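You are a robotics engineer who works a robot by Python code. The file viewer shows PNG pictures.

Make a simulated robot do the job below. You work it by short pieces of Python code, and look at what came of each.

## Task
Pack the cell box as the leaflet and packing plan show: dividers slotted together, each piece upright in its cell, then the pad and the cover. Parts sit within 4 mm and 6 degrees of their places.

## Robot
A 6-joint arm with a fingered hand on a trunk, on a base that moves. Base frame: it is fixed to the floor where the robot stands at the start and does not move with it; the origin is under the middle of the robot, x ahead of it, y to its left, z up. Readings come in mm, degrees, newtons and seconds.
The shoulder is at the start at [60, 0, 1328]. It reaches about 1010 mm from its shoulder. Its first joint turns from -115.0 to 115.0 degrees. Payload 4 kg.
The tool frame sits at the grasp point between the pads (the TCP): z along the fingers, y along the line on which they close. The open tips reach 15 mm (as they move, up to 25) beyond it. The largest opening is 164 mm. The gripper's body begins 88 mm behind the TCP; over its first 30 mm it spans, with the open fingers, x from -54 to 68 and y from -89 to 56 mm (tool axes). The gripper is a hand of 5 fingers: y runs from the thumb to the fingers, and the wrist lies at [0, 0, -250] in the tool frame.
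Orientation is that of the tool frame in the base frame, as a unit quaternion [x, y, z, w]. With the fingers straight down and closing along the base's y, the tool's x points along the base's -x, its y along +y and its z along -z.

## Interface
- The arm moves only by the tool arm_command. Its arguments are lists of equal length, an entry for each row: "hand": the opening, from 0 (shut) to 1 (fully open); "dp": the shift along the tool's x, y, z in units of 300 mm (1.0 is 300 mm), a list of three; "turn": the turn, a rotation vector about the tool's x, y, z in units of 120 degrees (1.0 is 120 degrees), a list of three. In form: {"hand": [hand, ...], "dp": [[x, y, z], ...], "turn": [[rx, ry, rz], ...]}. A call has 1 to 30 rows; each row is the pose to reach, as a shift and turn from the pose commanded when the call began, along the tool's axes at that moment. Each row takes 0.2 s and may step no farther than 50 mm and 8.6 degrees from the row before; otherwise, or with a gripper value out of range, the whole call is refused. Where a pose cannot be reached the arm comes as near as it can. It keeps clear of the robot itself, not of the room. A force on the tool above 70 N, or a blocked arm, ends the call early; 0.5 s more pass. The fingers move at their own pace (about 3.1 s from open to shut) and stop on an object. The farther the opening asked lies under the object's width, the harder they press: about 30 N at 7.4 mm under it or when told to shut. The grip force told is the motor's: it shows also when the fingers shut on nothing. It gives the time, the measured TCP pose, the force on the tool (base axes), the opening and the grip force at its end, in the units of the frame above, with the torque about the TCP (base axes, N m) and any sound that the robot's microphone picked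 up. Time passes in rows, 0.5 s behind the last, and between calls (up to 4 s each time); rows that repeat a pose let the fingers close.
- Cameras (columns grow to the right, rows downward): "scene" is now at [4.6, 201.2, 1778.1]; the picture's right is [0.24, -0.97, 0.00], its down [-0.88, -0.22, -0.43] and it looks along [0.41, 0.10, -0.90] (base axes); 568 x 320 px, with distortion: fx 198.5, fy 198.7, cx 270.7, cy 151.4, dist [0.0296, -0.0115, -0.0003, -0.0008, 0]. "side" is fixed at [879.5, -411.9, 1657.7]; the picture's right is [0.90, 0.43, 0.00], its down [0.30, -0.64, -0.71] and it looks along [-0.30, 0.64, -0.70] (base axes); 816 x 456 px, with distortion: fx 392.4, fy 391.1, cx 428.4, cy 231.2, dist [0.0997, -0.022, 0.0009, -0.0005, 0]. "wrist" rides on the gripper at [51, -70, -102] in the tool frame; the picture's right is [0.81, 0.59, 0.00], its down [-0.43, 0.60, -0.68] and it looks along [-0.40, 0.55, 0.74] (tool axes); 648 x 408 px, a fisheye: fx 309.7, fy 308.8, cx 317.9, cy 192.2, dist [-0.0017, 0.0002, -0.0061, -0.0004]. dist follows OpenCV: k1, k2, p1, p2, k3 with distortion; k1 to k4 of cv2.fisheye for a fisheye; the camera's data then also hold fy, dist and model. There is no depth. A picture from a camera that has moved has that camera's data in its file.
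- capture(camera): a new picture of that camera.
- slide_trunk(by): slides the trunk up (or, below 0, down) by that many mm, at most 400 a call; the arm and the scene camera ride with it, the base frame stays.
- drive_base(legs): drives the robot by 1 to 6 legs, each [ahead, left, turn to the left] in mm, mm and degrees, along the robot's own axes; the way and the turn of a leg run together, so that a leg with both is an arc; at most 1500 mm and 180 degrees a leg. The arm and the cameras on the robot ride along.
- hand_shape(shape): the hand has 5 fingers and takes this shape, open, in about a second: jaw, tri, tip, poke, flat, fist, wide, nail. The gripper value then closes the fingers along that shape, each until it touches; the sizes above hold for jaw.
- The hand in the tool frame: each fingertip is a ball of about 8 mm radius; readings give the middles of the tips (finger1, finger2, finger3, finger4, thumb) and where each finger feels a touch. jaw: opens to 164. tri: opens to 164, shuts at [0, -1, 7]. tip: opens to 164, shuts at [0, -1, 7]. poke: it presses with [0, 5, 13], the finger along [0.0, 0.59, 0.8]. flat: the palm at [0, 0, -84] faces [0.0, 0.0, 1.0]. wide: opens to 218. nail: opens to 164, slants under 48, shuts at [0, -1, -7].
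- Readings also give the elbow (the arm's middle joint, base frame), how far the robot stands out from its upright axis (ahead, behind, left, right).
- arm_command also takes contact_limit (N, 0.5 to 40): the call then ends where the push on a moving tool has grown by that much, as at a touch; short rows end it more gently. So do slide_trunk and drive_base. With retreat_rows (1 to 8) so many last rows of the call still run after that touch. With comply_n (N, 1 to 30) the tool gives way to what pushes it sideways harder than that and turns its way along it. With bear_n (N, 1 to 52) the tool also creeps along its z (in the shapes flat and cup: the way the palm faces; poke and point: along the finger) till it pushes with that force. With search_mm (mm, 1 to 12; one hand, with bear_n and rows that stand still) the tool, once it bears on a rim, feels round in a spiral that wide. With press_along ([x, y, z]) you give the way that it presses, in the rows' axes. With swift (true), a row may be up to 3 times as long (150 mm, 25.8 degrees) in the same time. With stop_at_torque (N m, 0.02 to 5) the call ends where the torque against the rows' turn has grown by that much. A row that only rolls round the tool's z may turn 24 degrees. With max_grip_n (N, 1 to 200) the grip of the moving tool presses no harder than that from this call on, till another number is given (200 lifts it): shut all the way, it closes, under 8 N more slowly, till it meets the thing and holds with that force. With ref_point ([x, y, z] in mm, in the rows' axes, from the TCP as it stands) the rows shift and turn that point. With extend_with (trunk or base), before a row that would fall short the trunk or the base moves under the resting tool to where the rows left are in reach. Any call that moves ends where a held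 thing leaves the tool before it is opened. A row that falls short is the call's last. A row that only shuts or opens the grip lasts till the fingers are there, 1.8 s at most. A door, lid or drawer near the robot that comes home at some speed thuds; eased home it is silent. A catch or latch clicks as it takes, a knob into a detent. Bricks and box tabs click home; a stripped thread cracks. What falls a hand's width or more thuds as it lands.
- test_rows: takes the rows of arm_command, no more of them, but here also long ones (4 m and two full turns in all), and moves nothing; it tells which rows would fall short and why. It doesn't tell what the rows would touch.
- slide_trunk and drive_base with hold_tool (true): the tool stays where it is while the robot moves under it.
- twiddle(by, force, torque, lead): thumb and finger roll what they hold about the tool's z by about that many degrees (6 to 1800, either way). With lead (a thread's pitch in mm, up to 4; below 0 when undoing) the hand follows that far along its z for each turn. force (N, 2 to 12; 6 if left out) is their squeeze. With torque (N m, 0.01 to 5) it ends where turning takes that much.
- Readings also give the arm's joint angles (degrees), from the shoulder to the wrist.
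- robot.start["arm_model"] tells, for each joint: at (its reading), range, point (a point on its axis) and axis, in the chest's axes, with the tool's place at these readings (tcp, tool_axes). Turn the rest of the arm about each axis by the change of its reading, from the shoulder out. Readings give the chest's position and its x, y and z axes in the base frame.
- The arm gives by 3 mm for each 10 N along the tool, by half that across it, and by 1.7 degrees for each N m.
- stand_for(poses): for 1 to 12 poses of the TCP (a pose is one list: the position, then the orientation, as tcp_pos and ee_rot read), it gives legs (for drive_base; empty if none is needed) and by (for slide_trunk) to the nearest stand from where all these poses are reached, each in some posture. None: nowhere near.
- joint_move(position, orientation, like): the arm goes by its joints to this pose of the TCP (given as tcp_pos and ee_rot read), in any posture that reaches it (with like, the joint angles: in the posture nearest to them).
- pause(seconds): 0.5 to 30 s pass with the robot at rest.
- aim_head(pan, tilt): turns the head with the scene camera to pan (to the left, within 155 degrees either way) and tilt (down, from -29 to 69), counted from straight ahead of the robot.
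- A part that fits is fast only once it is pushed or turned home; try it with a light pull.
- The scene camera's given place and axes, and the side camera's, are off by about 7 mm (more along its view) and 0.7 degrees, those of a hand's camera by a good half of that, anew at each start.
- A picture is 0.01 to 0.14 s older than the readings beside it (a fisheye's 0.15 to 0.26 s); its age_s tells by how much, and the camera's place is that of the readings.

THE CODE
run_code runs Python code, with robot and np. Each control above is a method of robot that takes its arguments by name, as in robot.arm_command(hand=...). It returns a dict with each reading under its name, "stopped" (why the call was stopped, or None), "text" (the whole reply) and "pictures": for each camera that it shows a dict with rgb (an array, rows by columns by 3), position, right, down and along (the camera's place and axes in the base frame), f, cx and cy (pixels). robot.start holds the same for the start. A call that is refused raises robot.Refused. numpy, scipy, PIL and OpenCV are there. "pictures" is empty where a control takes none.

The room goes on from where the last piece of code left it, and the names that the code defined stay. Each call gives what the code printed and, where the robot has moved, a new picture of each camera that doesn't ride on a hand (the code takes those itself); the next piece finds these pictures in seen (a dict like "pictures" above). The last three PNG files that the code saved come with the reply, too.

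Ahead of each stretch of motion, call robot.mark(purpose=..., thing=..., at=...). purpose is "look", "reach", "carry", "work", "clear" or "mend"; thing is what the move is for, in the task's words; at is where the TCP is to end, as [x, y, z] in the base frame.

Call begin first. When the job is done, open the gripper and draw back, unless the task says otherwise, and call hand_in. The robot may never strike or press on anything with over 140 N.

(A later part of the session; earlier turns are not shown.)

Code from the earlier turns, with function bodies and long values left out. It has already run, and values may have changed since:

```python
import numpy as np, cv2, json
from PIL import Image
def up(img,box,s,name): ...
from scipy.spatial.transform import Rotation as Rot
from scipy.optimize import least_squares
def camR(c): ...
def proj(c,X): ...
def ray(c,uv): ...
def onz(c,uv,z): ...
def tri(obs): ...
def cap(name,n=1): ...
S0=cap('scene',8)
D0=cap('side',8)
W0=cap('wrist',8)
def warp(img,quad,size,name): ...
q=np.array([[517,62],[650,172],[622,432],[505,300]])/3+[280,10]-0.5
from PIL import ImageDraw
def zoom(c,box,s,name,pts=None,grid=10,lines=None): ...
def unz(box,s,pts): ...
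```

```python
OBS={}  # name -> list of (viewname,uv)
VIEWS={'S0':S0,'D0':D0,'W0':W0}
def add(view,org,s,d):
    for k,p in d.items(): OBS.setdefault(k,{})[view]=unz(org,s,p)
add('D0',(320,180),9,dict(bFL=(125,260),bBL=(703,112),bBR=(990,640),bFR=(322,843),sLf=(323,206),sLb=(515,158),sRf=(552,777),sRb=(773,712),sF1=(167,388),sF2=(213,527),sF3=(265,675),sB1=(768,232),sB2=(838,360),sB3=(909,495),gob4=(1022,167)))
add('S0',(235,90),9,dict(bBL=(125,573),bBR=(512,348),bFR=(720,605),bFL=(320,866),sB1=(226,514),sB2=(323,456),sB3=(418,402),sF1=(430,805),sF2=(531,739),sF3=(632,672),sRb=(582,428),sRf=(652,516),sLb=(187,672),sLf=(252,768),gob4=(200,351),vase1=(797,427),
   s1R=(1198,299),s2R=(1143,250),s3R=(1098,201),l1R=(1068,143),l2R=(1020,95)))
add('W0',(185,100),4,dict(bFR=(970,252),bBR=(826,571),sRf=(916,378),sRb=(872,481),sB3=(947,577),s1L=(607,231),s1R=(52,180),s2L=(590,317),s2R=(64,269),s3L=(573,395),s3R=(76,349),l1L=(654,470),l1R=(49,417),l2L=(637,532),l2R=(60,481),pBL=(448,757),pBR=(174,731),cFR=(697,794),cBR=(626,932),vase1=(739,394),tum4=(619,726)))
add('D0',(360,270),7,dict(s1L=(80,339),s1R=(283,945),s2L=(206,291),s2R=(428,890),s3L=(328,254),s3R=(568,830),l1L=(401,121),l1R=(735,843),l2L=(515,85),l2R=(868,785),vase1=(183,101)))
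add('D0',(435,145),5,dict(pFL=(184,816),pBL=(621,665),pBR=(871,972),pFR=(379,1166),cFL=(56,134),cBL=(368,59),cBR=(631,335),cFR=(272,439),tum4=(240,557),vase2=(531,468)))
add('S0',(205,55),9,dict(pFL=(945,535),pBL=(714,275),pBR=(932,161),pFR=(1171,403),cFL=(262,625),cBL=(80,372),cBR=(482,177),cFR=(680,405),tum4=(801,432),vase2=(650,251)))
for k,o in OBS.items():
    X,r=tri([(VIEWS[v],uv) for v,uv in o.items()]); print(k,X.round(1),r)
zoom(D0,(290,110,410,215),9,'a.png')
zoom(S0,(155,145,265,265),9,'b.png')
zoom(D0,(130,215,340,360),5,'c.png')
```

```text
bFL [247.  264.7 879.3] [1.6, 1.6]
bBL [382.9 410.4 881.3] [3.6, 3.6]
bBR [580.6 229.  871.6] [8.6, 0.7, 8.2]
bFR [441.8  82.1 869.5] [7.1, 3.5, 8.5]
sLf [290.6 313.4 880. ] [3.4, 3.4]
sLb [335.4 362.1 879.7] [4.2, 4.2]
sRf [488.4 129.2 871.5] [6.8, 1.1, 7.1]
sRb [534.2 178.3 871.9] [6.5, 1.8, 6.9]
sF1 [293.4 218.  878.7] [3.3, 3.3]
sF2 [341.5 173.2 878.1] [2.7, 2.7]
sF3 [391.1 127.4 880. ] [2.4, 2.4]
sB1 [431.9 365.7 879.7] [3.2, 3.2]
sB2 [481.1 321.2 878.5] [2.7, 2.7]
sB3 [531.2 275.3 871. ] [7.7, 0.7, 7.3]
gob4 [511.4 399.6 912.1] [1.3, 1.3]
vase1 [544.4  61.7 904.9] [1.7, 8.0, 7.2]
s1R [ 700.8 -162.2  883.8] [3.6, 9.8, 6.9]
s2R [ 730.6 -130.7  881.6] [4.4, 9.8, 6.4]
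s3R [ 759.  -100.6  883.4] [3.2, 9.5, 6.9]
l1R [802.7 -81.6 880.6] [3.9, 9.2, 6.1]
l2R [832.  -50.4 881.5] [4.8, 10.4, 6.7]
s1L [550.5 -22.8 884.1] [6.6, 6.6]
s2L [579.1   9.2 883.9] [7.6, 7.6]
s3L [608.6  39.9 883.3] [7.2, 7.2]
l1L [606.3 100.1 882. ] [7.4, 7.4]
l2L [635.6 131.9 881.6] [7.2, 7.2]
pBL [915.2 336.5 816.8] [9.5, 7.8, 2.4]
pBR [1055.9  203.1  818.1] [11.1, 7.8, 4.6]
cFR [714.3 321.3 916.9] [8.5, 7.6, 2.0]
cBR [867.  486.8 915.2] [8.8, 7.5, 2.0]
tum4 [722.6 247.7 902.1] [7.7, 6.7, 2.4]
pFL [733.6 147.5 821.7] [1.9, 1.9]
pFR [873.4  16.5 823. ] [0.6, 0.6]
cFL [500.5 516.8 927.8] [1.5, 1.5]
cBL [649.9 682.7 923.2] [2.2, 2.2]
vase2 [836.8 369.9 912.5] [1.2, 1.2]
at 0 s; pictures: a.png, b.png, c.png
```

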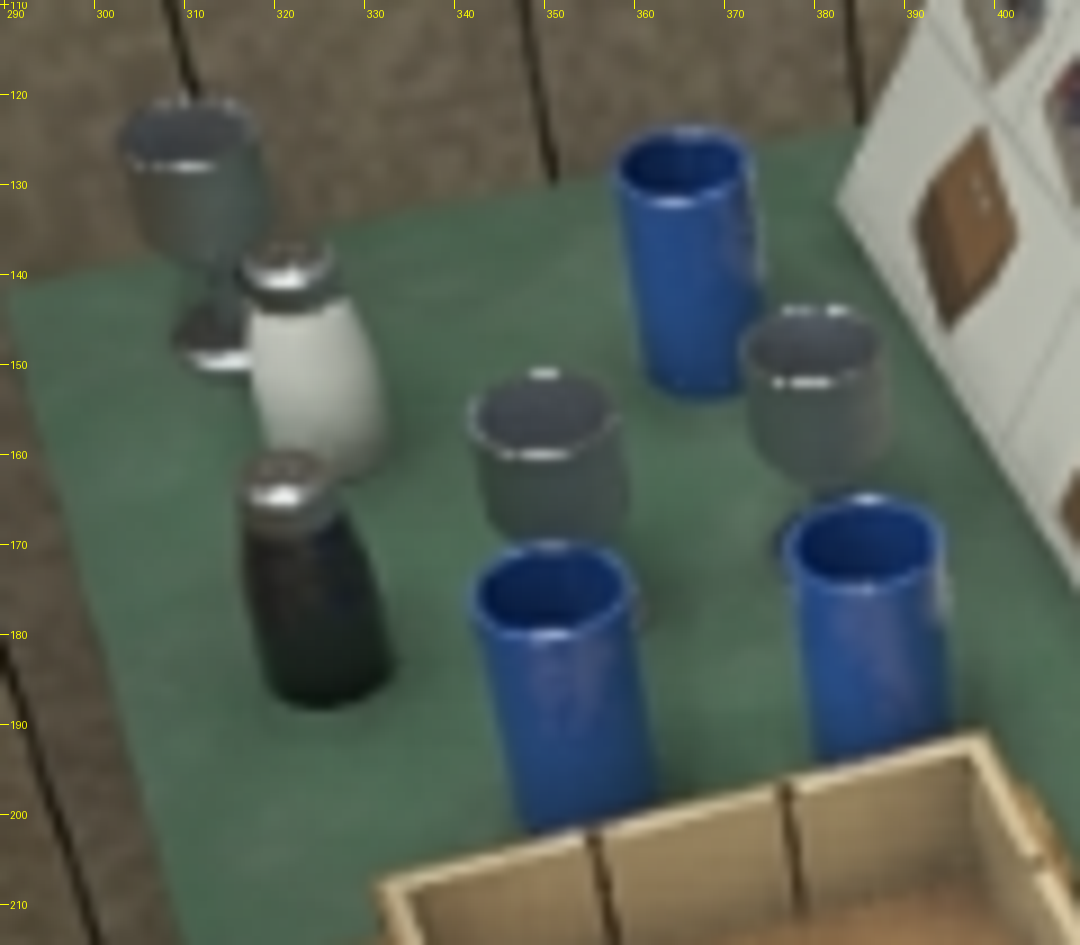

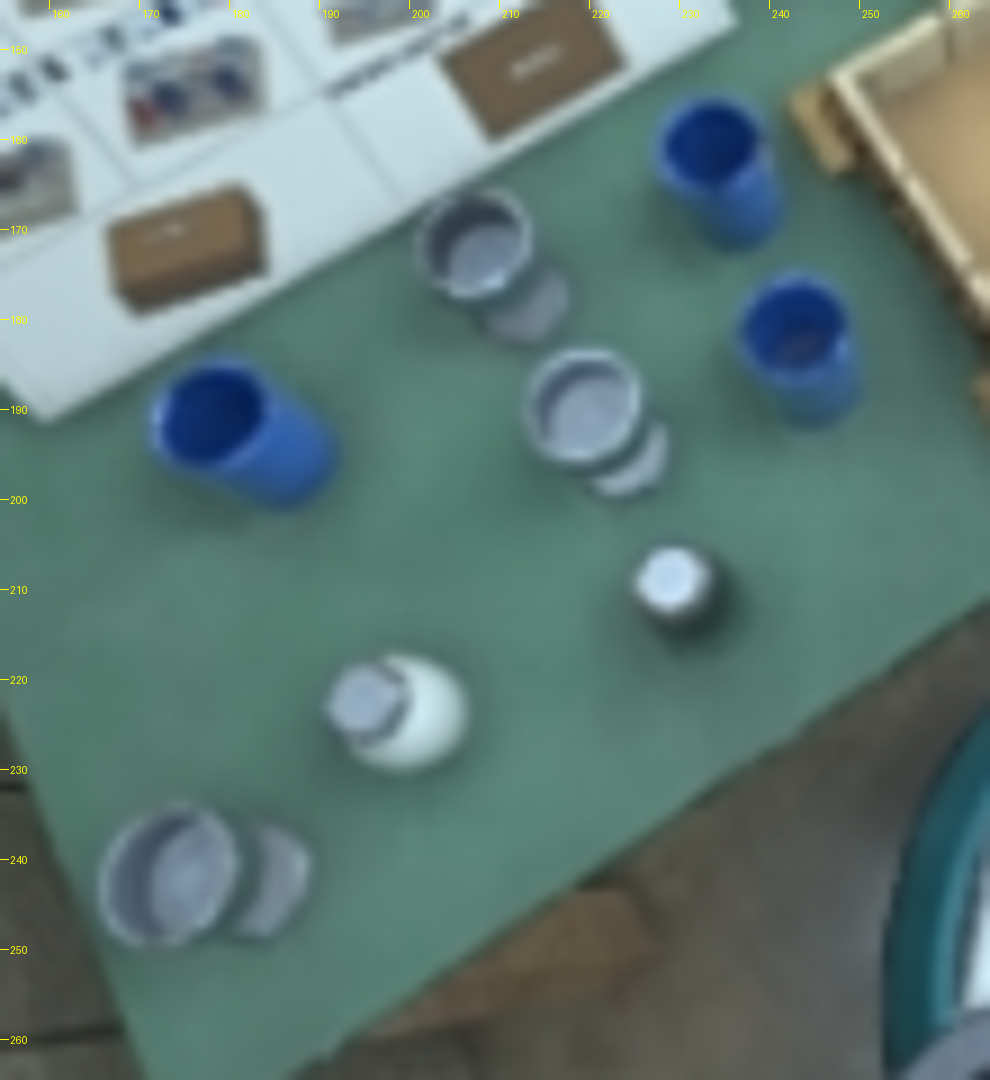

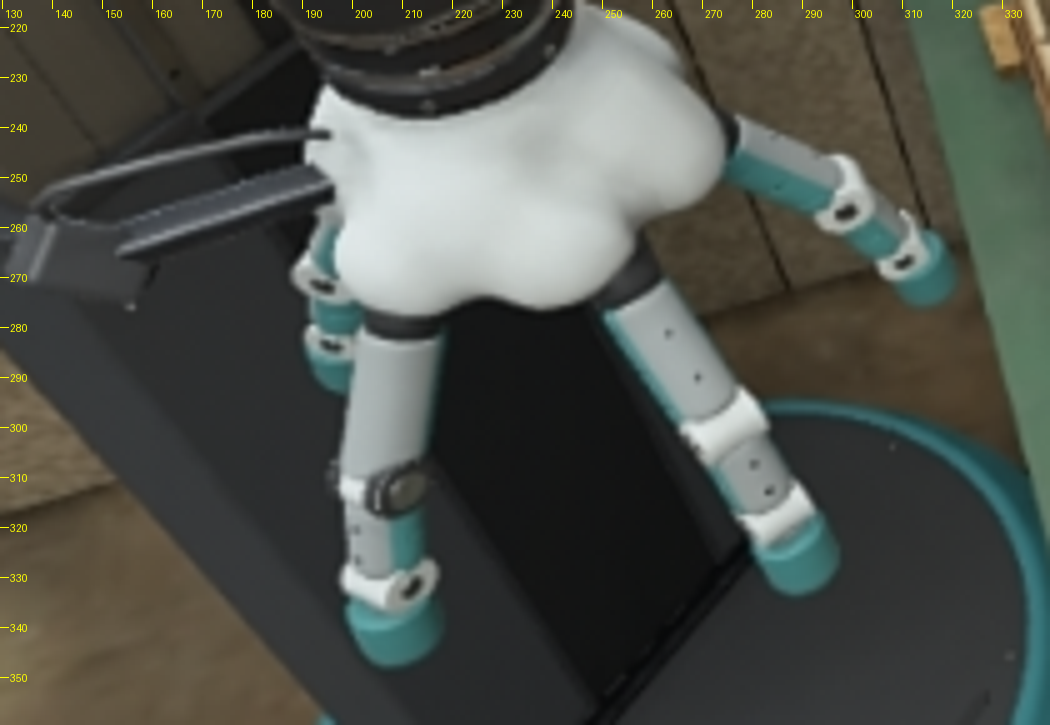

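```python
add('D0',(290,110),9,dict(gob1=(190,134),salt=(287,264),pepper=(286,476),tum1=(683,166),gob3=(812,346),gob2=(545,414),tum2=(553,589),tum3=(865,544)))
add('S0',(155,145),9,dict(gob1=(170,875),salt=(366,703),pepper=(671,579),tum1=(210,414),gob3=(475,244),gob2=(584,406),tum2=(795,324),tum3=(712,142)))
def pose(r):
    return np.array(r['tcp_pos'],float),Rot.from_quat(r['ee_rot']).as_matrix()
def tips(r):
    p,R=pose(r); return p+np.array(r['fingertips'])@R.T
T0=tips(robot.start); print(T0)
zoom(D0,(130,215,340,360),5,'a.png',pts=proj(D0,T0))
zoom(S0,(370,90,470,175),10,'b.png',pts=proj(S0,T0))
zoom(W0,(0,0,648,408),2,'c.png',pts=proj(W0,T0),grid=50)
p,R=pose(robot.start)
print((W0['position']-p)@R, camR(W0)@R)
```

```text
[[ 382.32784586 -218.26917215 1142.93834431]
 [ 413.53253284 -118.70656747 1143.81313493]
 [ 520.72426088 -117.29217574 1142.18435148]
 [ 551.82935085 -218.13017065 1142.9603413 ]
 [ 467.55059425 -279.49884941 1142.79769881]]
[ 52.03788231 -71.09646212 -98.79292424] [[ 0.80801651  0.58911722  0.00333443]
 [-0.43067729  0.59453712 -0.67902575]
 [-0.4019352   0.54720016  0.73420033]]
at 0 s; pictures: a.png, b.png, c.png
```

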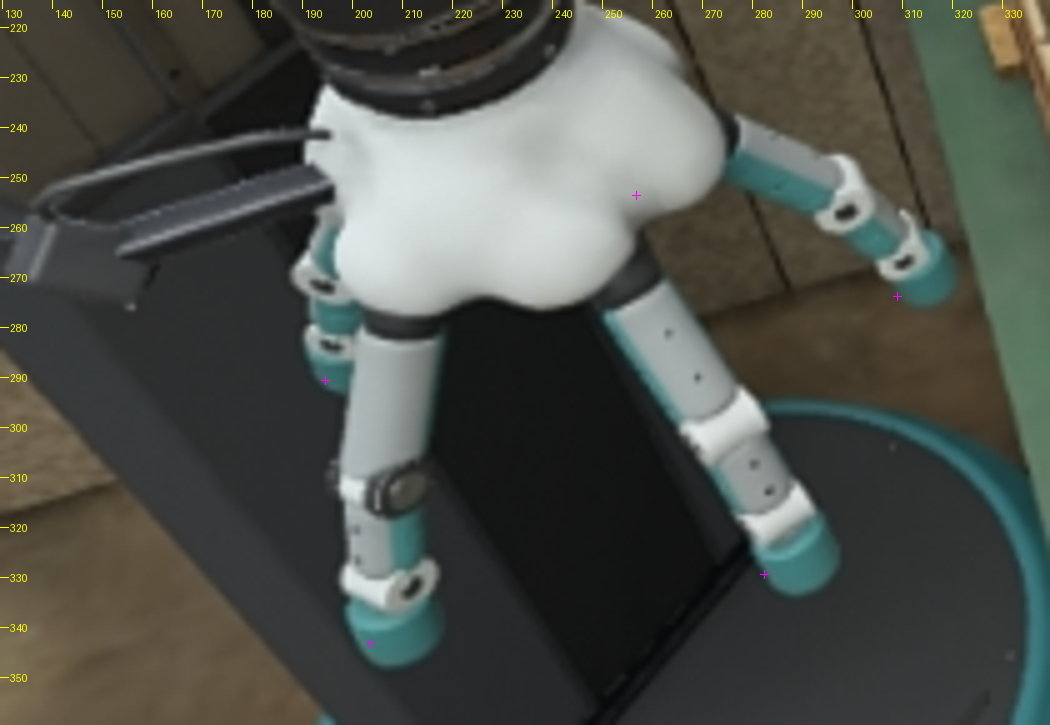

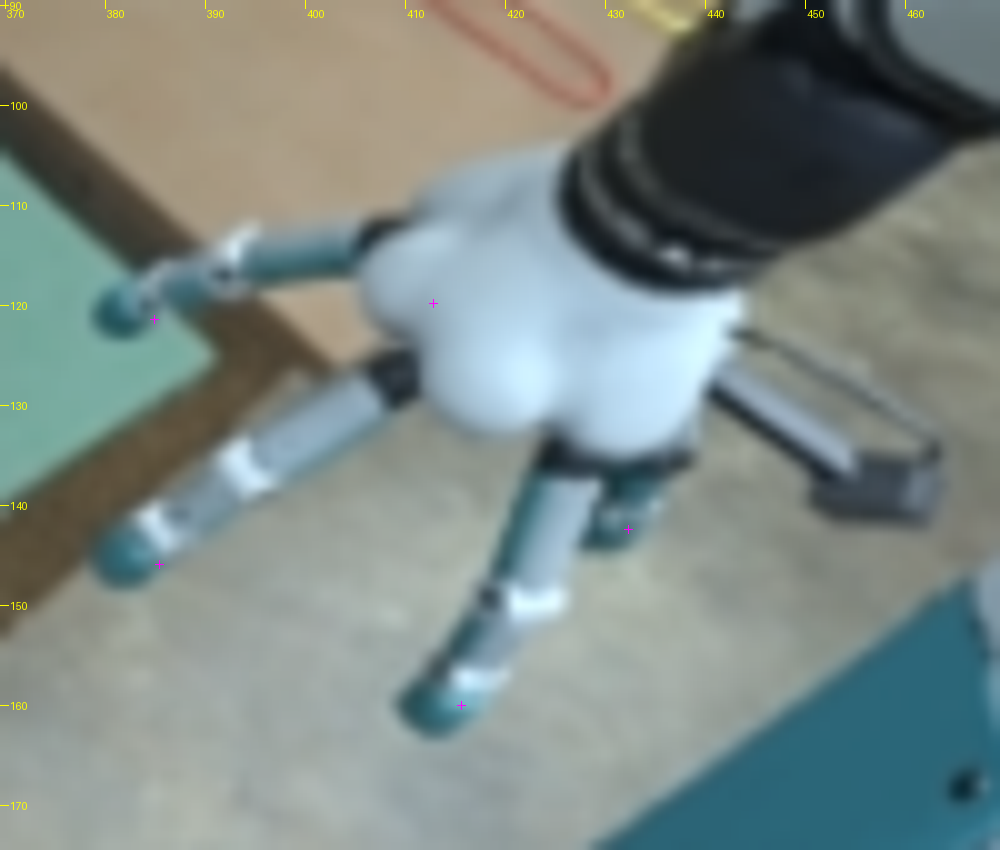

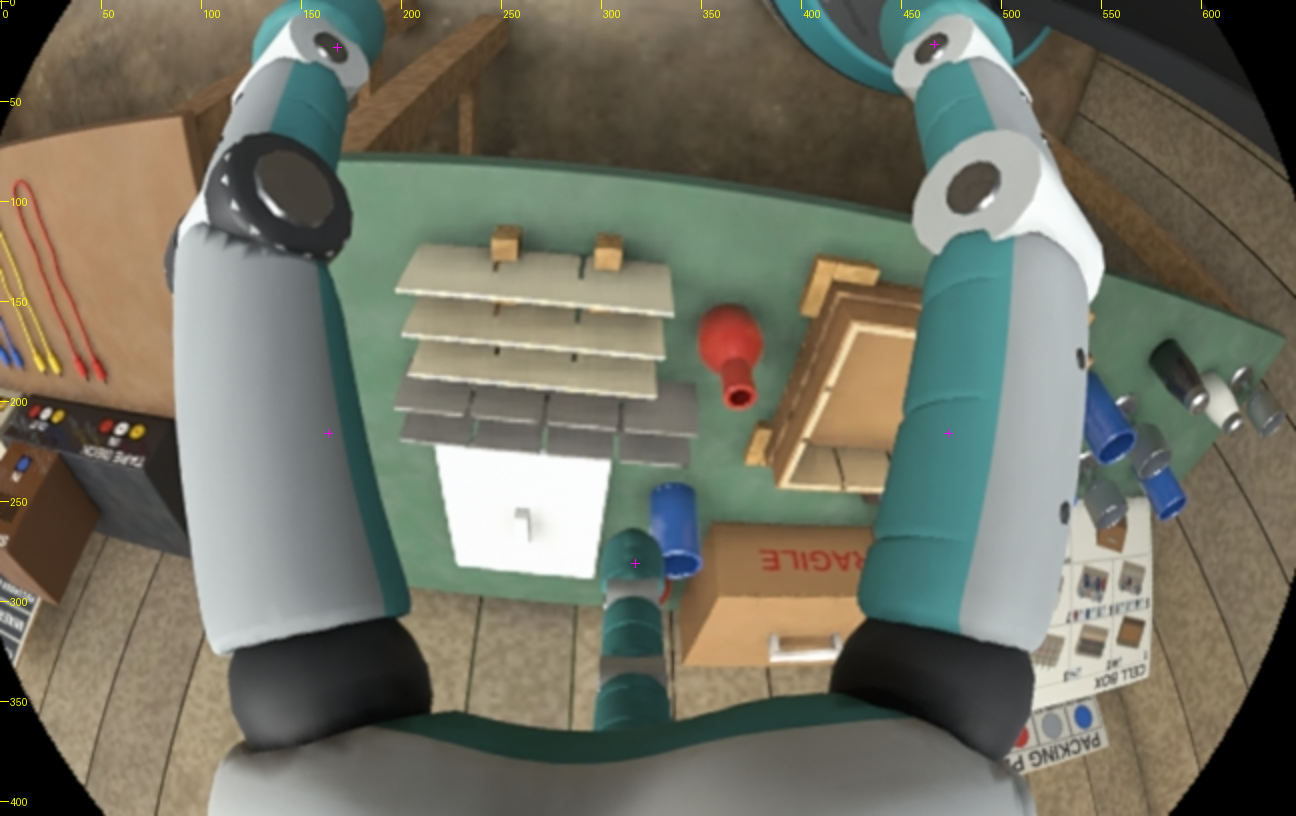

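```python
KIND={'S0':'scene','D0':'side','W0':'wrist'}
def corr(c,d):
    c2=dict(c); R=camR(c)
    c2['position']=c['position']+d[:3]@R
    R2=Rot.from_rotvec(np.radians(d[3:6])).as_matrix()@R
    c2['right'],c2['down'],c2['along']=R2
    return c2
FIX=[] # (view, X, uv, sigma)
for i,p in [(2,(917,277)),(3,(393,637)),(1,None),(0,None),(4,None)]: pass
fa=unz((130,215),5,[(921,282),(392,640),(793,567),(337,368)])
print(proj(D0,T0),fa)
fb=unz((370,90),10,[(122,312),(125,558),(430,706),(603,525)])
print(proj(S0,T0),fb)
```

```text
[[194.59088667 290.57707318]
 [256.8249138  253.6112358 ]
 [308.91204314 273.80067643]
 [282.35746831 329.32606271]
 [203.60938343 343.25291493]] [[313.7 270.9]
 [207.9 342.5]
 [288.1 327.9]
 [196.9 288.1]]
[[415.62907775 160.0807586 ]
 [385.4933236  145.93009243]
 [384.9289525  121.44469591]
 [412.85165205 119.83625181]
 [432.31246641 142.45127176]] [[381.7 120.7]
 [382.  145.3]
 [412.5 160.1]
 [429.8 142. ]]
at 0 s; pictures: none, as the robot has not moved
```

```python
FIX=[('D0',T0[2],fa[0],1.2),('D0',T0[4],fa[1],1.2),('D0',T0[3],fa[2],1.2),('D0',T0[0],fa[3],1.5),
     ('S0',T0[2],fb[0],0.7),('S0',T0[1],fb[1],0.7),('S0',T0[0],fb[2],0.7),('S0',T0[4],fb[3],1.0)]
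LEVEL=[['bFL','bBL','bBR','bFR','sLf','sLb','sRf','sRb','sF1','sF2','sF3','sB1','sB2','sB3'],
       ['s1L','s1R','s2L','s2R','s3L','s3R'],['l1L','l1R','l2L','l2R'],['pFL','pBL','pBR','pFR'],['cFL','cBL','cBR','cFR'],
       ['tum1','tum2','tum3','tum4'],['gob1','gob2','gob3','gob4'],['vase1','vase2'],['salt','pepper']]
SIG={'scene':0.4,'side':0.4,'wrist':0.5}
def ba(verbose=True):
    names=[k for k in OBS if len(OBS[k])>=2]
    wv=[v for v in VIEWS if KIND[v]=='wrist']
    X0=np.array([tri([(VIEWS[v],uv) for v,uv in OBS[k].items()])[0] for k in names])
    idx={k:i for i,k in enumerate(names)}
    byv={v:([idx[k] for k in names if v in OBS[k]],np.array([OBS[k][v] for k in names if v in OBS[k]])) for v in VIEWS}
    def cams(x):
        C={}
        for v in VIEWS:
            j={'scene':0,'side':6,'wrist':12}[KIND[v]]
            d=x[j:j+6].copy()
            if v in wv: d=d+x[18+6*wv.index(v):24+6*wv.index(v)]
            C[v]=corr(VIEWS[v],d)
        return C
    n0=18+6*len(wv)
    def res(x):
        C=cams(x); X=x[n0:].reshape(-1,3); r=[]
        for v,(ii,uv) in byv.items():
            if len(ii): r.append(((proj(C[v],X[ii])-uv)/SIG[KIND[v]]).ravel())
        for v,P,uv,s in FIX: r.append(((proj(C[v],P)[0]-uv)/s))
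        r.append(x[:18]/np.array([4,4,7,.45,.45,.45]*2+[2.5,2.5,4,.3,.3,.3]))
        r.append(x[18:n0]/np.array([.6,.6,.6,.12,.12,.12]*len(wv)))
        for g in LEVEL:
            ii=[idx[k] for k in g if k in idx]
            if len(ii)>1: z=X[ii,2]; r.append((z-z.mean())/0.3)
        return np.concatenate(r)
    s=least_squares(res,np.r_[np.zeros(n0),X0.ravel()],loss='soft_l1',f_scale=2)
    C=cams(s.x); X=s.x[n0:].reshape(-1,3)
    if verbose:
        print('cost',s.cost,'n',len(s.fun)); print(s.x[:n0].reshape(-1,6).round(2))
        for v,(ii,uv) in byv.items():
            if len(ii): print(v,'rms',np.sqrt(((proj(C[v],X[ii])-uv)**2).mean()).round(2))
    return {k:X[idx[k]] for k in names},C,s.x[:18].reshape(3,6)
PT,CV,DC=ba()
a=(PT['bFR']-PT['bFL']+PT['bBR']-PT['bBL'])[:2]; b=(PT['bBL']-PT['bFL']+PT['bBR']-PT['bFR'])[:2]
print(np.degrees(np.arctan2(a[1],a[0])),np.degrees(np.arctan2(b[1],b[0]))-90)
YAW=np.arctan2(a[1],a[0])
U=np.array([np.cos(YAW),np.sin(YAW),0]); V=np.array([-np.sin(YAW),np.cos(YAW),0]); Z=np.array([0,0,1.])
M=np.array([U,V,Z])
for k,X in PT.items(): print(k,X.round(1),(M@X).round(1))
```

```text
cost 34.46040534828964 n 292
[[ 1.73 -1.46  7.19  0.14 -0.7  -0.04]
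 [-4.33 -1.42  4.11  0.48  0.35 -0.  ]
 [ 1.42  3.21  0.54  0.26 -0.34  0.03]
 [ 0.08  0.16  0.01  0.04 -0.05  0.  ]]
S0 rms 0.23
D0 rms 0.16
W0 rms 0.24
-42.93764996754764 -42.85418716734512
bFL [248.  249.2 883. ] [ 11.8 351.4 883. ]
bBL [382.2 394.1 883. ] [ 11.3 548.9 883. ]
bBR [575.6 215.6 883. ] [274.5 549.9 883. ]
bFR [439.7  69.5 882.9] [274.6 350.4 882.9]
sLf [291.3 298.1 883. ] [ 10.2 416.7 883. ]
sLb [335.9 346.1 883. ] [ 10.2 482.1 883. ]
sRf [485.4 117.6 883. ] [275.2 416.8 883. ]
sRb [529.6 166.  883. ] [274.7 482.3 883. ]
sF1 [294.6 203.7 882.9] [ 76.9 349.8 882.9]
sF2 [342.1 159.1 882.9] [142.1 349.5 882.9]
sF3 [390.4 114.7 883. ] [207.6 349.9 883. ]
sB1 [430.8 349.3 883. ] [ 77.5 549.2 883. ]
sB2 [479.5 304.8 883. ] [143.4 549.8 883. ]
sB3 [527.  260.3 883. ] [208.5 549.6 883. ]
gob4 [508.6 382.3 914.4] [111.9 626.3 914.4]
vase1 [540.1  51.2 916.3] [360.6 405.4 916.3]
s1R [ 694.7 -166.5  893.3] [622.  351.4 893.3]
s2R [ 723.4 -136.4  893.2] [622.5 392.9 893.2]
s3R [ 751.5 -105.9  893.3] [622.4 434.4 893.3]
l1R [794.1 -88.1 892.5] [641.4 476.5 892.5]
l2R [822.3 -57.6 892.6] [641.3 518.  892.6]
s1L [546.9 -28.7 893.3] [419.9 351.6 893.3]
s2L [574.8   2.5 893.3] [419.1 393.4 893.3]
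s3L [603.5  32.3 893.3] [419.8 434.8 893.3]
l1L [601.   90.8 892.5] [378.2 475.9 892.5]
l2L [629.5 121.7 892.5] [377.9 517.9 892.5]
pBL [901.  318.9 831.2] [442.3 847.2 831.2]
pBR [1039.1  189.8  831.2] [631.4 846.8 831.2]
cFR [705.  304.7 927.7] [308.6 703.3 927.7]
cBR [853.  464.3 927.7] [308.2 920.9 927.7]
tum4 [713.3 233.1 913.9] [363.4 656.5 913.9]
pFL [728.9 131.8 831.2] [443.8 593.  831.2]
pFR [866.1   3.6 831.2] [631.6 592.7 831.2]
cFL [497.4 498.8 927.8] [ 24.4 704.  927.8]
cBL [644.7 657.2 927.7] [ 24.3 920.3 927.7]
vase2 [829.2 352.4 916.3] [367.  822.8 916.3]
gob1 [-61.9 562.6 914.3] [-428.6  369.8  914.3]
salt [ 21.7 510.2 907.9] [-331.6  388.3  907.9]
pepper [104.9 394.7 907.9] [-192.1  360.4  907.9]
tum1 [126.1 630.5 913.9] [-337.1  547.5  913.9]
gob3 [236.9 540.5 914.4] [-194.7  557.1  914.4]
gob2 [172.  460.  914.4] [-187.5  453.9  914.4]
tum2 [233.2 372.8 914. ] [-83.2 431.8 914. ]
tum3 [316.3 442.1 914. ] [-69.6 539.1 914. ]
at 0 s; pictures: none, as the robot has not moved
```

```python
def T(u,v,z): return M.T@np.array([u,v,z],float)
def onplane(c,uv,axis,val):
    d=ray(c,uv)@M.T; o=M@c['position']; t=(val-o[axis])/d[:,axis]
    return o+d*t[:,None]
print('short1',onplane(CV['W0'],unz((185,100),4,[(100,88),(600,130),(425,110),(422,157),(250,142),(52,183),(607,234)]),1,350).round(1))
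print('long1',onplane(CV['W0'],unz((185,100),4,[(652,366),(502,405),(501,460),(354,390),(349,445),(206,381),(195,432),(72,345)]),1,474.7).round(1))
print('side long bottoms',onplane(CV['D0'],unz((360,270),7,[(726,942),(735,843)]),1,476.2).round(1))
print('side short bottoms',onplane(CV['D0'],unz((360,270),7,[(293,1032),(283,945)]),1,351.5).round(1))
print('cover bottom',onplane(CV['W0'],unz((185,100),4,[(683,645),(697,794)]),1,703.5).round(1))
print('cover bottom',onplane(CV['S0'],unz((205,55),9,[(293,722),(262,625)]),1,703.5).round(1))
print('box left wall slots',onplane(CV['D0'],unz((320,180),9,[(347,325),(531,288),(270,360),(620,275)]),0,15).round(1))
print('box right wall',onplane(CV['D0'],unz((320,180),9,[(320,945),(1020,735),(320,985),(600,905),(310,862),(1008,660)]),0,281).round(1))
# table corners
for nm,pa,pb in [('tFL',(292.3,141.8),(174.3,271.9)),('tBR',(702.5,390.3),(317.0,55.6))]:
    X,r=tri([(CV['D0'],pa),(CV['S0'],pb)]); print(nm,(M@X).round(1),r)
for nm,pa,pb in [('chestL',(268,98),(279,186)),('leafBR',(422,193.3),(236.3,146.8)),('leafBL',(382.3,132.3),(159.5,191.3)),('leafTR',(466.8,112.8),(210,95.6)),('leafTL',(416.2,59.5),(111.3,142.8))]:
    X,r=tri([(CV['D0'],pa),(CV['S0'],pb)]); print(nm,X.round(1),(M@X).round(1),r)
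def Rt(psi_deg):
    # fingers down, tool y = V turned by psi
    a=np.radians(psi_deg); y=np.cos(a)*V-np.sin(a)*U; z=-Z; x=np.cross(y,z)
    return np.c_[x,y,z]
def Q(R): return Rot.from_matrix(R).as_quat().tolist()
def PP(u,v,z,psi=0): return T(u,v,z).tolist()+Q(Rt(psi))
allp=[PP(510,518,885),PP(520,351,885),PP(-428,370,905),PP(-337,547,905),PP(367,823,905),PP(537,720,845),PP(166,812,950),PP(166,812,1050),PP(45,384,905),PP(240,384,905),PP(240,384,1020),PP(77,450,885,90)]
r=robot.stand_for(poses=allp); print(r['text'])
r=robot.stand_for(poses=allp[:4]+[PP(363,656,905)]+allp[8:]); print(r['text'])
```

```text
short1 [[622.1 350.  828.3]
 [419.3 350.  827.9]
 [489.4 350.  826.3]
 [488.3 350.  860.7]
 [553.6 350.  860.4]
 [621.1 350.  896.3]
 [420.2 350.  898.2]]
long1 [[374.5 474.7 827.2]
 [444.3 474.7 861.8]
 [444.3 474.7 895. ]
 [509.8 474.7 860.6]
 [508.6 474.7 893.9]
 [575.6 474.7 863.5]
 [574.5 474.7 894.7]
 [642.  474.7 848.3]]
side long bottoms [[644.2 476.2 831.4]
 [642.1 476.2 893.1]]
side short bottoms [[622.2 351.5 835. ]
 [623.8 351.5 898.9]]
cover bottom [[309.2 703.5 824. ]
 [309.1 703.5 927.4]]
cover bottom [[ 27.2 703.5 823.6]
 [ 25.4 703.5 932.2]]
box left wall slots [[ 15.  417.1 833.1]
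 [ 15.  481.6 828.4]
 [ 15.  389.5 826.3]
 [ 15.  513.5 823.8]]
box right wall [[281.  343.3 848.1]
 [281.  556.9 845.9]
 [281.  340.9 830.5]
 [281.  423.9 827.2]
 [281.  345.5 884.7]
 [281.  553.  881.5]]
tFL [-502.6  289.3  815.1] [3.8, 3.8]
tBR [786.7 945.6 823.1] [2.1, 2.1]
chestL [ 165.8  210.2 1218.9] [ -21.8  266.8 1218.9] [4.1, 4.1]
leafBR [424.4 476.2 831.7] [-13.7 637.7 831.7] [0.4, 0.4]
leafBL [114.5 756.  825.6] [-431.1  631.5  825.6] [1.7, 1.7]
leafTR [ 521.1  585.9 1086. ] [ -17.6  783.8 1086. ] [1.4, 1.4]
leafTL [ 216.   867.7 1081.3] [-432.9  782.3 1081.3] [1.5, 1.5]
legs: None
by: None
legs: [[75.0, 0.0, 0.0], [0.0, 0.0, 15.0]]
by: -100.0
at 0 s; pictures: scene, side
```

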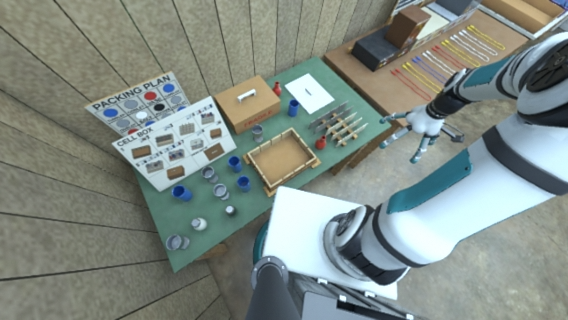

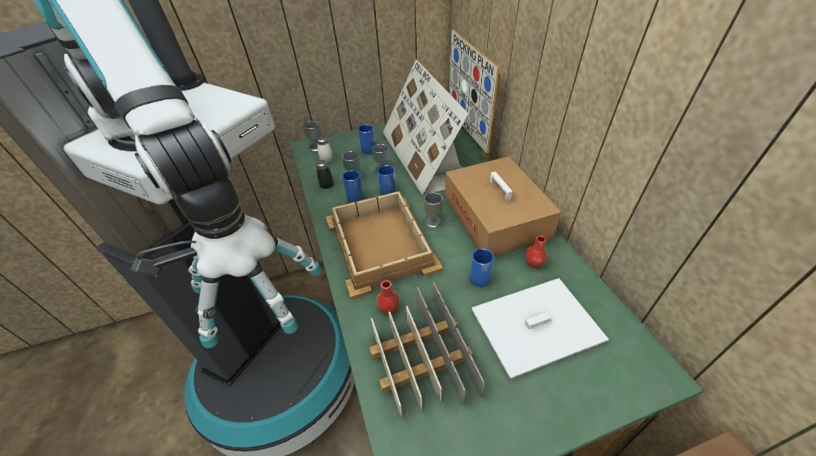

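```python
cand={'long2':PP(510,518,885),'long2up':PP(510,518,1000),'short1':PP(520,351,885),'gob1':PP(-428,370,905),'gob1up':PP(-428,370,1020),'tum1':PP(-337,547,905),'tum1up':PP(-337,547,1020),'tum4':PP(363,656,905),'tum4up':PP(363,656,1020),'vase2':PP(367,823,905),'vase2up':PP(367,823,1040),'pad':PP(537,720,845,90),'padup':PP(537,720,980,90),'cover':PP(166,812,950),'coverup':PP(166,812,1050),'FL':PP(45,384,905),'FLup':PP(45,384,1020),'FR':PP(240,384,905),'FRup':PP(240,384,1020),'sh1':PP(77,450,885,90),'sh1m':PP(77,450,885,-90),'sh1up':PP(77,450,980,90),'sh1mup':PP(77,450,980,-90),'pep':PP(-192,360,900),'pepup':PP(-192,360,1020),'cov_box':PP(143,450,1080)}
for k,p in cand.items():
    r=robot.stand_for(poses=[p]); print(k,r['legs'],r['by'])
```

```text
long2 [[75.0, 0.0, 0.0]] -100.0
long2up [[75.0, 0.0, 0.0]] 0.0
short1 [] 0.0
gob1 [] 0.0
gob1up [] 0.0
tum1 [[0.0, 75.0, 0.0]] 0.0
tum1up [[0.0, 75.0, 0.0]] 0.0
tum4 [[150.0, 0.0, 0.0]] 0.0
tum4up [[75.0, 75.0, 0.0]] 0.0
vase2 [[225.0, 75.0, 0.0], [0.0, 0.0, 15.0]] -100.0
vase2up [[225.0, 75.0, 0.0], [0.0, 0.0, 15.0]] 0.0
pad [[300.0, -75.0, 0.0]] -100.0
padup [[300.0, -75.0, 0.0]] 0.0
cover [[150.0, 75.0, 0.0]] -100.0
coverup [[150.0, 75.0, 0.0]] 0.0
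FL [] 0.0
FLup [] 0.0
FR [] 0.0
FRup [] 0.0
sh1 [] 0.0
sh1m [] 0.0
sh1up [] 0.0
sh1mup [] 0.0
pep [] 0.0
pepup [] 0.0
cov_box [] 0.0
at 0 s; pictures: scene, side
```

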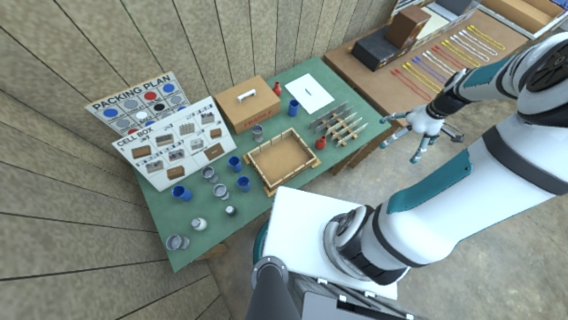

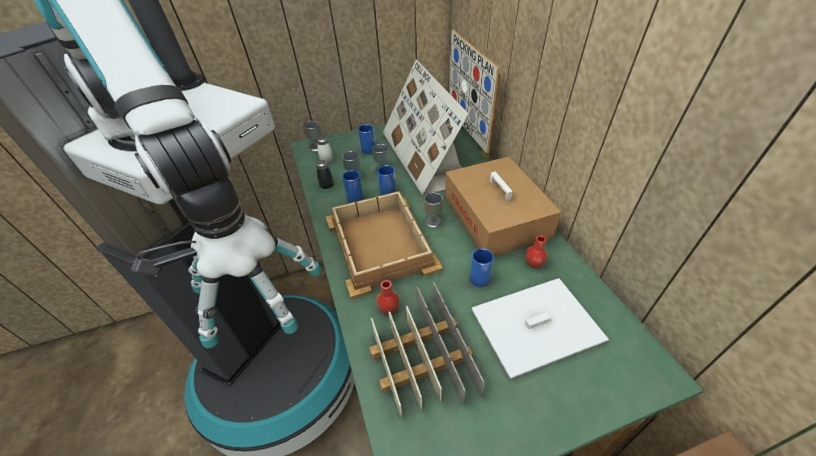

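```python
CMD=[np.array([466.4,-190.6,1149.5]),np.diag([-1.,1,-1])]
def rel(p,R,base=None):
    p0,R0=base or CMD
    return (R0.T@(p-p0)/300).tolist(),(np.degrees(Rot.from_matrix(R0.T@R).as_rotvec())/120).tolist()
def test(ps):
    rows=[rel(np.array(p[:3]),Rot.from_quat(p[3:]).as_matrix()) for p in ps]
    return robot.test_rows(hand=[0.4]*len(rows),dp=[r[0] for r in rows],turn=[r[1] for r in rows])
for k in ['long2','long2up','tum1','tum4','tum4up','vase2','FLup','cov_box','pepup','sh1up','sh1mup']:
    r=test([PP(500,300,1050),cand[k]]); print(k,r['text'])
print(r.keys())
```

```text
long2 every row is in reach
fingertips at the last pose, as now bent (base frame): [[644.0, 69.0, 878.0], [736.0, 121.0, 878.0], [814.0, 49.0, 878.0], [769.0, -47.0, 878.0], [664.0, -34.0, 878.0]]
long2up every row is in reach
fingertips at the last pose, as now bent (base frame): [[644.0, 69.0, 993.0], [736.0, 121.0, 993.0], [814.0, 49.0, 993.0], [769.0, -47.0, 993.0], [664.0, -34.0, 993.0]]
tum1 every row is in reach
fingertips at the last pose, as now bent (base frame): [[44.0, 667.0, 898.0], [136.0, 719.0, 898.0], [214.0, 647.0, 898.0], [168.0, 551.0, 898.0], [64.0, 564.0, 898.0]]
tum4 every row is in reach
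fingertips at the last pose, as now bent (base frame): [[631.0, 270.0, 898.0], [723.0, 322.0, 898.0], [800.0, 250.0, 898.0], [755.0, 154.0, 898.0], [651.0, 167.0, 898.0]]
tum4up every row is in reach
fingertips at the last pose, as now bent (base frame): [[631.0, 270.0, 1013.0], [723.0, 322.0, 1013.0], [800.0, 250.0, 1013.0], [755.0, 154.0, 1013.0], [651.0, 167.0, 1013.0]]
vase2 would fall short: row 2 (row 2: the arm is stretched; short by 130.0 mm and 0.0 degrees; no clear posture reaches the last pose from here; it does with the base 200.0 mm ahead and 0.0 to the left; with extend_with the robot looks for a place from which the rows are in reach)
fingertips at the last pose, as now bent (base frame): [[747.0, 390.0, 898.0], [839.0, 442.0, 898.0], [917.0, 370.0, 898.0], [872.0, 274.0, 898.0], [767.0, 286.0, 898.0]]
FLup every row is in reach
fingertips at the last pose, as now bent (base frame): [[212.0, 288.0, 1013.0], [305.0, 340.0, 1013.0], [382.0, 268.0, 1013.0], [337.0, 172.0, 1013.0], [232.0, 184.0, 1013.0]]
cov_box every row is in reach
fingertips at the last pose, as now bent (base frame): [[329.0, 269.0, 1073.0], [421.0, 321.0, 1073.0], [499.0, 249.0, 1073.0], [454.0, 153.0, 1073.0], [349.0, 166.0, 1073.0]]
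pepup would fall short: row 2 (row 2: the arm would meet the robot's body; short by 259.0 mm and 0.0 degrees; another posture of the arm reaches the last pose; with extend_with the robot looks for a place from which the rows are in reach)
fingertips at the last pose, as now bent (base frame): [[23.0, 432.0, 1013.0], [115.0, 484.0, 1013.0], [192.0, 411.0, 1013.0], [147.0, 316.0, 1013.0], [43.0, 328.0, 1013.0]]
sh1up every row is in reach
fingertips at the last pose, as now bent (base frame): [[325.0, 196.0, 973.0], [273.0, 288.0, 973.0], [345.0, 365.0, 973.0], [441.0, 320.0, 973.0], [428.0, 216.0, 973.0]]
sh1mup every row is in reach
fingertips at the last pose, as now bent (base frame): [[400.0, 358.0, 973.0], [452.0, 266.0, 973.0], [379.0, 188.0, 973.0], [284.0, 234.0, 973.0], [296.0, 338.0, 973.0]]
dict_keys(['stopped', 'text', 'every row is in reach', 'fingertips at the last pose, as now bent (base frame)', 'pictures'])
at 0 s; pictures: scene, side
```

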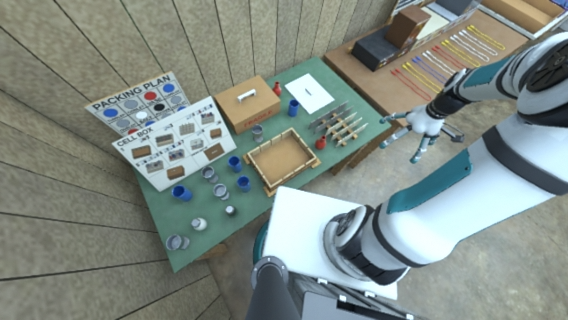

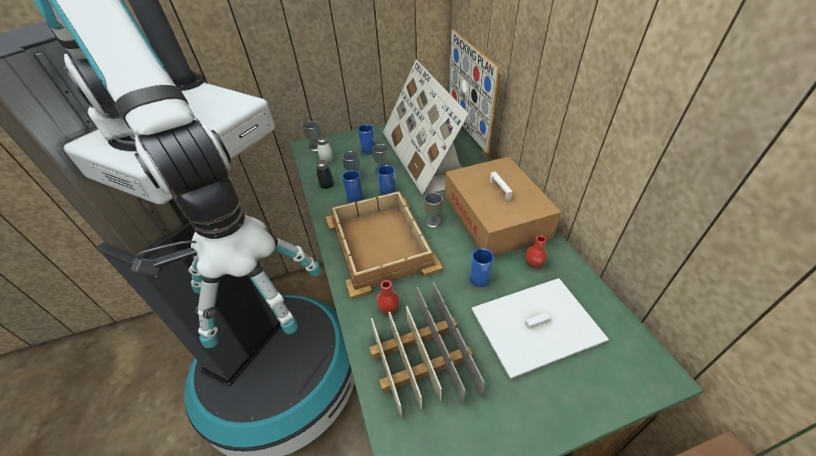

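```python
robot.mark(purpose='reach',thing='long divider',at=T(509,518,888).round(1).tolist())
r=robot.hand_shape(shape='tri'); print(r['text'])
W=cap('wrist',4); zoom(W,(0,0,648,408),2,'c.png',pts=proj(W,tips(r)),grid=50)
```

```text
time: 0.9
tcp_pos: [467.2, -190.4, 1149.9]
ee_rot: [-0.001, 1.0, 0.0, -0.002]
force: [-0.5, 0.1, -0.5]
ft_torque: [-0.02, -0.03, -0.04]
width: 164.2
grasp_force: 0.1
shape: tri
fingertips: [[111.0, -36.4, -8.3], [53.2, 71.8, 6.1], [-54.0, 73.0, 7.3], [-111.6, -36.3, -8.7], [-0.5, -89.1, 6.9]]
joint angles: [25.1, 15.9, 0.0, 118.8, -0.1, 45.3, -115.1]
elbow: [181.2, -57.5, 1659.6]
trunk travel left (down, up): [-856.0, 134.0]
robot x, y, heading: [1.5, -0.7, 0.2]
stands out: [591.0, 308.0, 308.0, 308.0]
chest position: [1.5, 1.6, 1327.2]
chest axes: [[1.0, 0.0, -0.0011], [0.0, 1.0, -0.0002], [0.0011, 0.0002, 1.0]]
head pan, tilt: [13.8, 64.7]
at 1 s; pictures: scene, side, c.png
```

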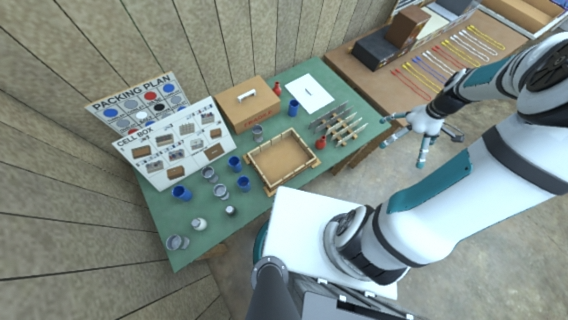

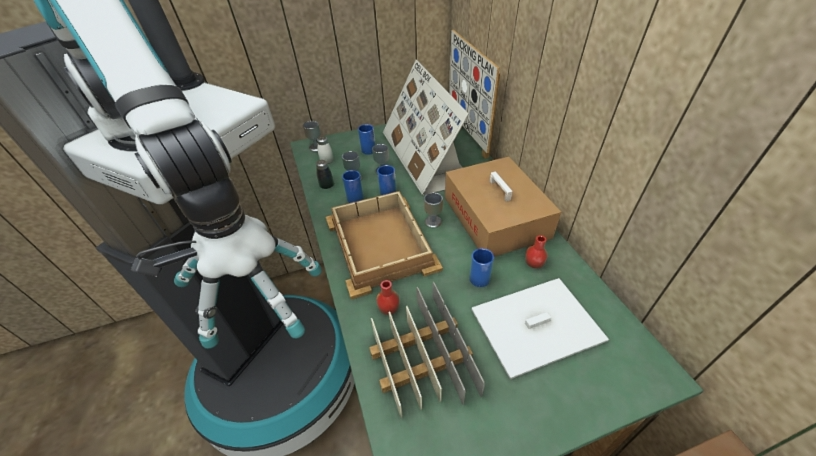

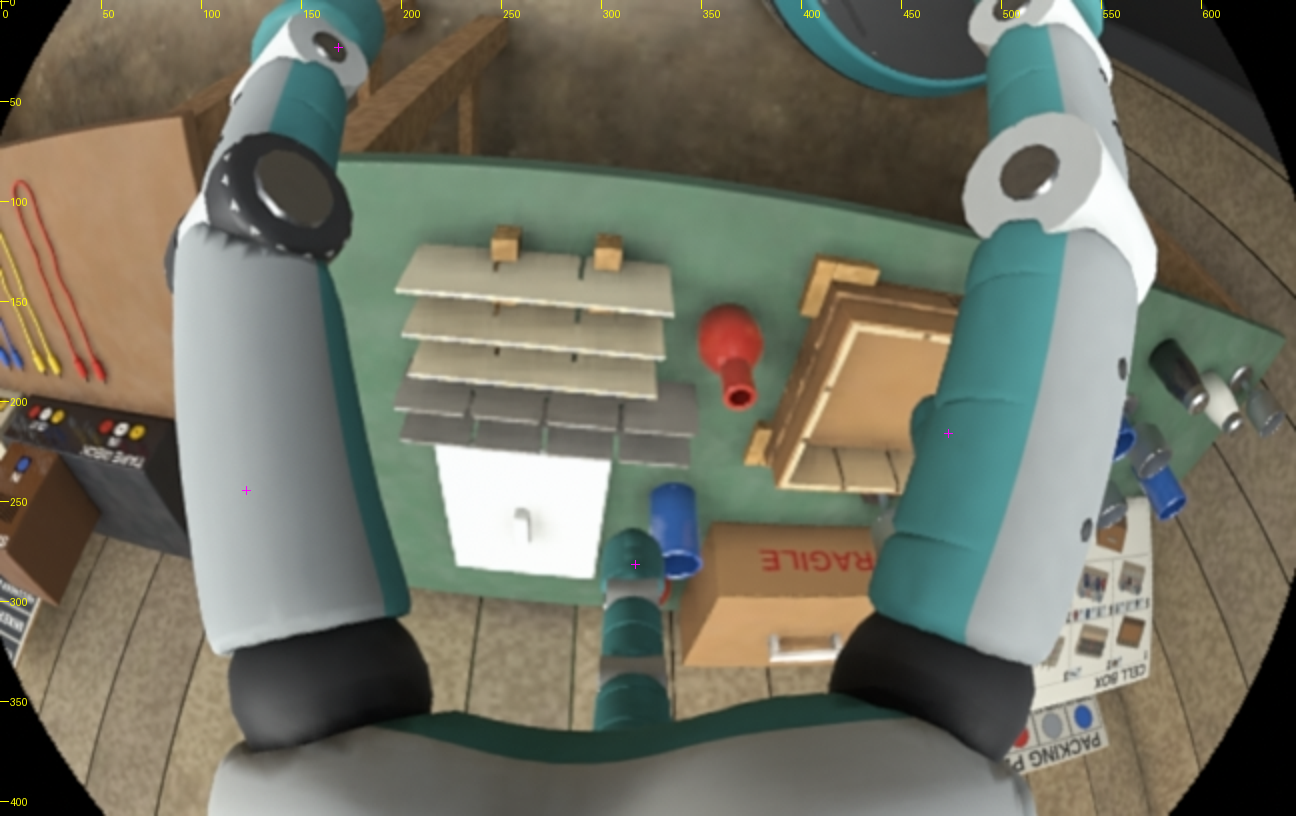

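```python
from scipy.spatial.transform import Slerp
LAST=[r]; HAND=[1.0]; LOG=[]
def RT(psi=0,tilt=0,roll=0):
    # tilt: about tool y ; roll: about tool x
    return Rt(psi)@Rot.from_euler('y',tilt,degrees=True).as_matrix()@Rot.from_euler('x',roll,degrees=True).as_matrix()
def cur(): return pose(LAST[0])
def angs(R):
    D=Rt(0).T@R; a=Rot.from_matrix(D).as_euler('ZYX',degrees=True); return np.array([-a[0],a[1],a[2]])
def show(r,extra=True):
    p,R=pose(r)
    print('t',r['time'],'uvz',(M@p).round(1),'psi,tilt,roll',angs(R).round(2),'F',(M@np.array(r['force'])).round(1),'Tq',(M@np.array(r['ft_torque'])).round(2),'w',r['width'],'g',r['grasp_force'],'stop',r['stopped'])
    if extra:
        std={'time','tcp_pos','ee_rot','force','ft_torque','width','grasp_force','shape','elbow','trunk travel left (down, up)','robot x, y, heading','stands out','chest position','chest axes','head pan, tilt'}
        for l in r['text'].split('\n'):
            if l.split(':')[0] not in std: print('   ',l)
def plan(wps,start=None,vmax=46,wmax=8.0,blend=40,acc=16,vend=None):
    # wps: list of (uvz, R); returns list of (p,R) rows along a corner-rounded path with speed ramps
    p0,R0=start or cur()
    Ps=[p0]+[T(*w[0]) for w in wps]; Rs=[R0]+[w[1] for w in wps]
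    L=[max(np.linalg.norm(Ps[i+1]-Ps[i]),1e-3) for i in range(len(wps))]
    dense=[];key=[]
    pts=[(Ps[0],0.)]
    for i in range(1,len(Ps)-1):
        b=min(blend,L[i-1]*(0.5 if i>1 else 0.7),L[i]*(0.5 if i<len(Ps)-2 else 0.7))
        a=Ps[i]+(Ps[i-1]-Ps[i])/L[i-1]*b; c=Ps[i]+(Ps[i+1]-Ps[i])/L[i]*b
        ka=i-b/L[i-1]; kc=i+b/L[i]
        for t in np.linspace(0,1,12):
            pts.append(((1-t)**2*a+2*t*(1-t)*Ps[i]+t*t*c,(1-t)**2*ka+2*t*(1-t)*i+t*t*kc))
    pts.append((Ps[-1],len(Ps)-1.))
    for (a,ka),(b,kb) in zip(pts[:-1],pts[1:]):
        for t in np.linspace(0,1,12)[:-1]: dense.append(a+(b-a)*t); key.append(ka+(kb-ka)*t)
    dense.append(Ps[-1]); key.append(len(Ps)-1.)
    dense=np.array(dense); key=np.array(key)
    sl=Slerp(np.arange(len(Rs)),Rot.from_matrix(np.array(Rs))); rr=sl(np.clip(key,0,len(Ps)-1))
    ds=np.maximum(np.linalg.norm(np.diff(dense,axis=0),axis=1),np.degrees((rr[:-1].inv()*rr[1:]).magnitude())*vmax/wmax)+1e-9
    s=np.r_[0,np.cumsum(ds)]; S=s[-1]
    for n in range(1,200):
        st=np.array([min(vmax,acc*(i+1),(vend or acc*0.7)+acc*(n-1-i)) for i in range(n)],float)
        if st.sum()>=S: break
    ss=np.cumsum(st)*S/st.sum()
    kk=np.interp(ss,s,key); out=[]
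    for x,k in zip(ss,kk):
        out.append((np.array([np.interp(x,s,dense[:,j]) for j in range(3)]),sl(np.clip(k,0,len(Ps)-1)).as_matrix()))
    return out
def run(rows,hand=None,base=None,quiet=False,**kw):
    base=base or cur()
    if hand is None: hand=HAND[0]
    hs=list(hand) if np.ndim(hand) else [hand]*len(rows)
    i=0
    while i<len(rows):
        ch=rows[i:i+30]; rs=[rel(p,R,base) for p,R in ch]
        r=robot.arm_command(hand=[float(h) for h in hs[i:i+30]],dp=[x[0] for x in rs],turn=[x[1] for x in rs],**kw)
        LAST[0]=r; HAND[0]=hs[min(i+29,len(rows)-1)]; LOG.append({k:v for k,v in r.items() if k!='pictures'})
        if r['stopped']: break
        base=ch[-1]; i+=30
    if not quiet: show(r)
    return r
def check(rows,hand=0.3):
    b=cur(); rows=rows if len(rows)<=30 else rows[::2]+[rows[-1]]
    rs=[rel(p,R,b) for p,R in rows]
    t=robot.test_rows(hand=[hand]*len(rs),dp=[x[0] for x in rs],turn=[x[1] for x in rs])['text'].split('\n')[0]
    return t
def go(wps,hand=None,vmax=46,blend=40,acc=16,vend=None,**kw):
    rows=plan(wps,vmax=vmax,blend=blend,acc=acc,vend=vend)
    t=check(rows,HAND[0] if hand is None else float(np.atleast_1d(hand)[-1]))
    if 'every row' not in t: print('NOT RUN:',t); return None
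    return run(rows,hand,**kw)
def mark(purpose,thing,uvz): robot.mark(purpose=purpose,thing=thing,at=T(*uvz).round(1).tolist())
def wview(name,n=6):
    c=cap('wrist',n); c['_r']=LOG[-1]; VIEWS[name]=c; KIND[name]='wrist'
    p,R=cur(); print(name,'cam in tool',((c['position']-p)@R).round(2),'rot diff',np.degrees(Rot.from_matrix((camR(c)@R)@CAMT.T).as_rotvec()).round(2))
    return corr(c,DC[2])
CAMT=camR(W0)@np.diag([-1.,1,-1])
print('right idle finger z offset',(RT(0,5)@np.array([-111,-36,-8.5]))@M.T,(RT(0,-5)@np.array([-111,-36,-8.5]))@M.T)
```

```text
right idle finger z offset [111.3184353  -36.          -1.20663251] [109.83678767 -36.          18.14194238]
at 1 s; pictures: none, as the robot has not moved
```

```python
mark('reach','long divider',(509.5,477,888))
r=go([((505,450,1010),RT(0,-5)),((509.5,477,945),RT(0,-5))],hand=22/164)
W=wview('W1'); zoom(W,(0,0,648,408),2,'c.png',pts=proj(W,np.array(list(PT.values()))),grid=50)
```

```text
t 4.3 uvz [510.1 473.4 945.4] psi,tilt,roll [-0.07 -5.2   0.05] F [0.5 0.3 0.1] Tq [ 0.    0.   -0.02] w 23.4 g 0.1 stop None
    fingertips: [[112.2, -36.7, -10.0], [11.2, 13.4, 5.8], [-10.5, 14.1, 5.5], [-112.1, -36.2, -10.0], [-0.5, -17.4, 5.9]]
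    joint angles: [-1.3, 59.1, 0.0, 79.9, -6.0, 37.4, -41.0]
    joints allow a turn about the tool's z of: [210.0, -130.0]
W1 cam in tool [  51.22  -71.29 -101.6 ] rot diff [-0.08 -0.04 -0.  ]
at 4 s; pictures: scene, side, c.png
```

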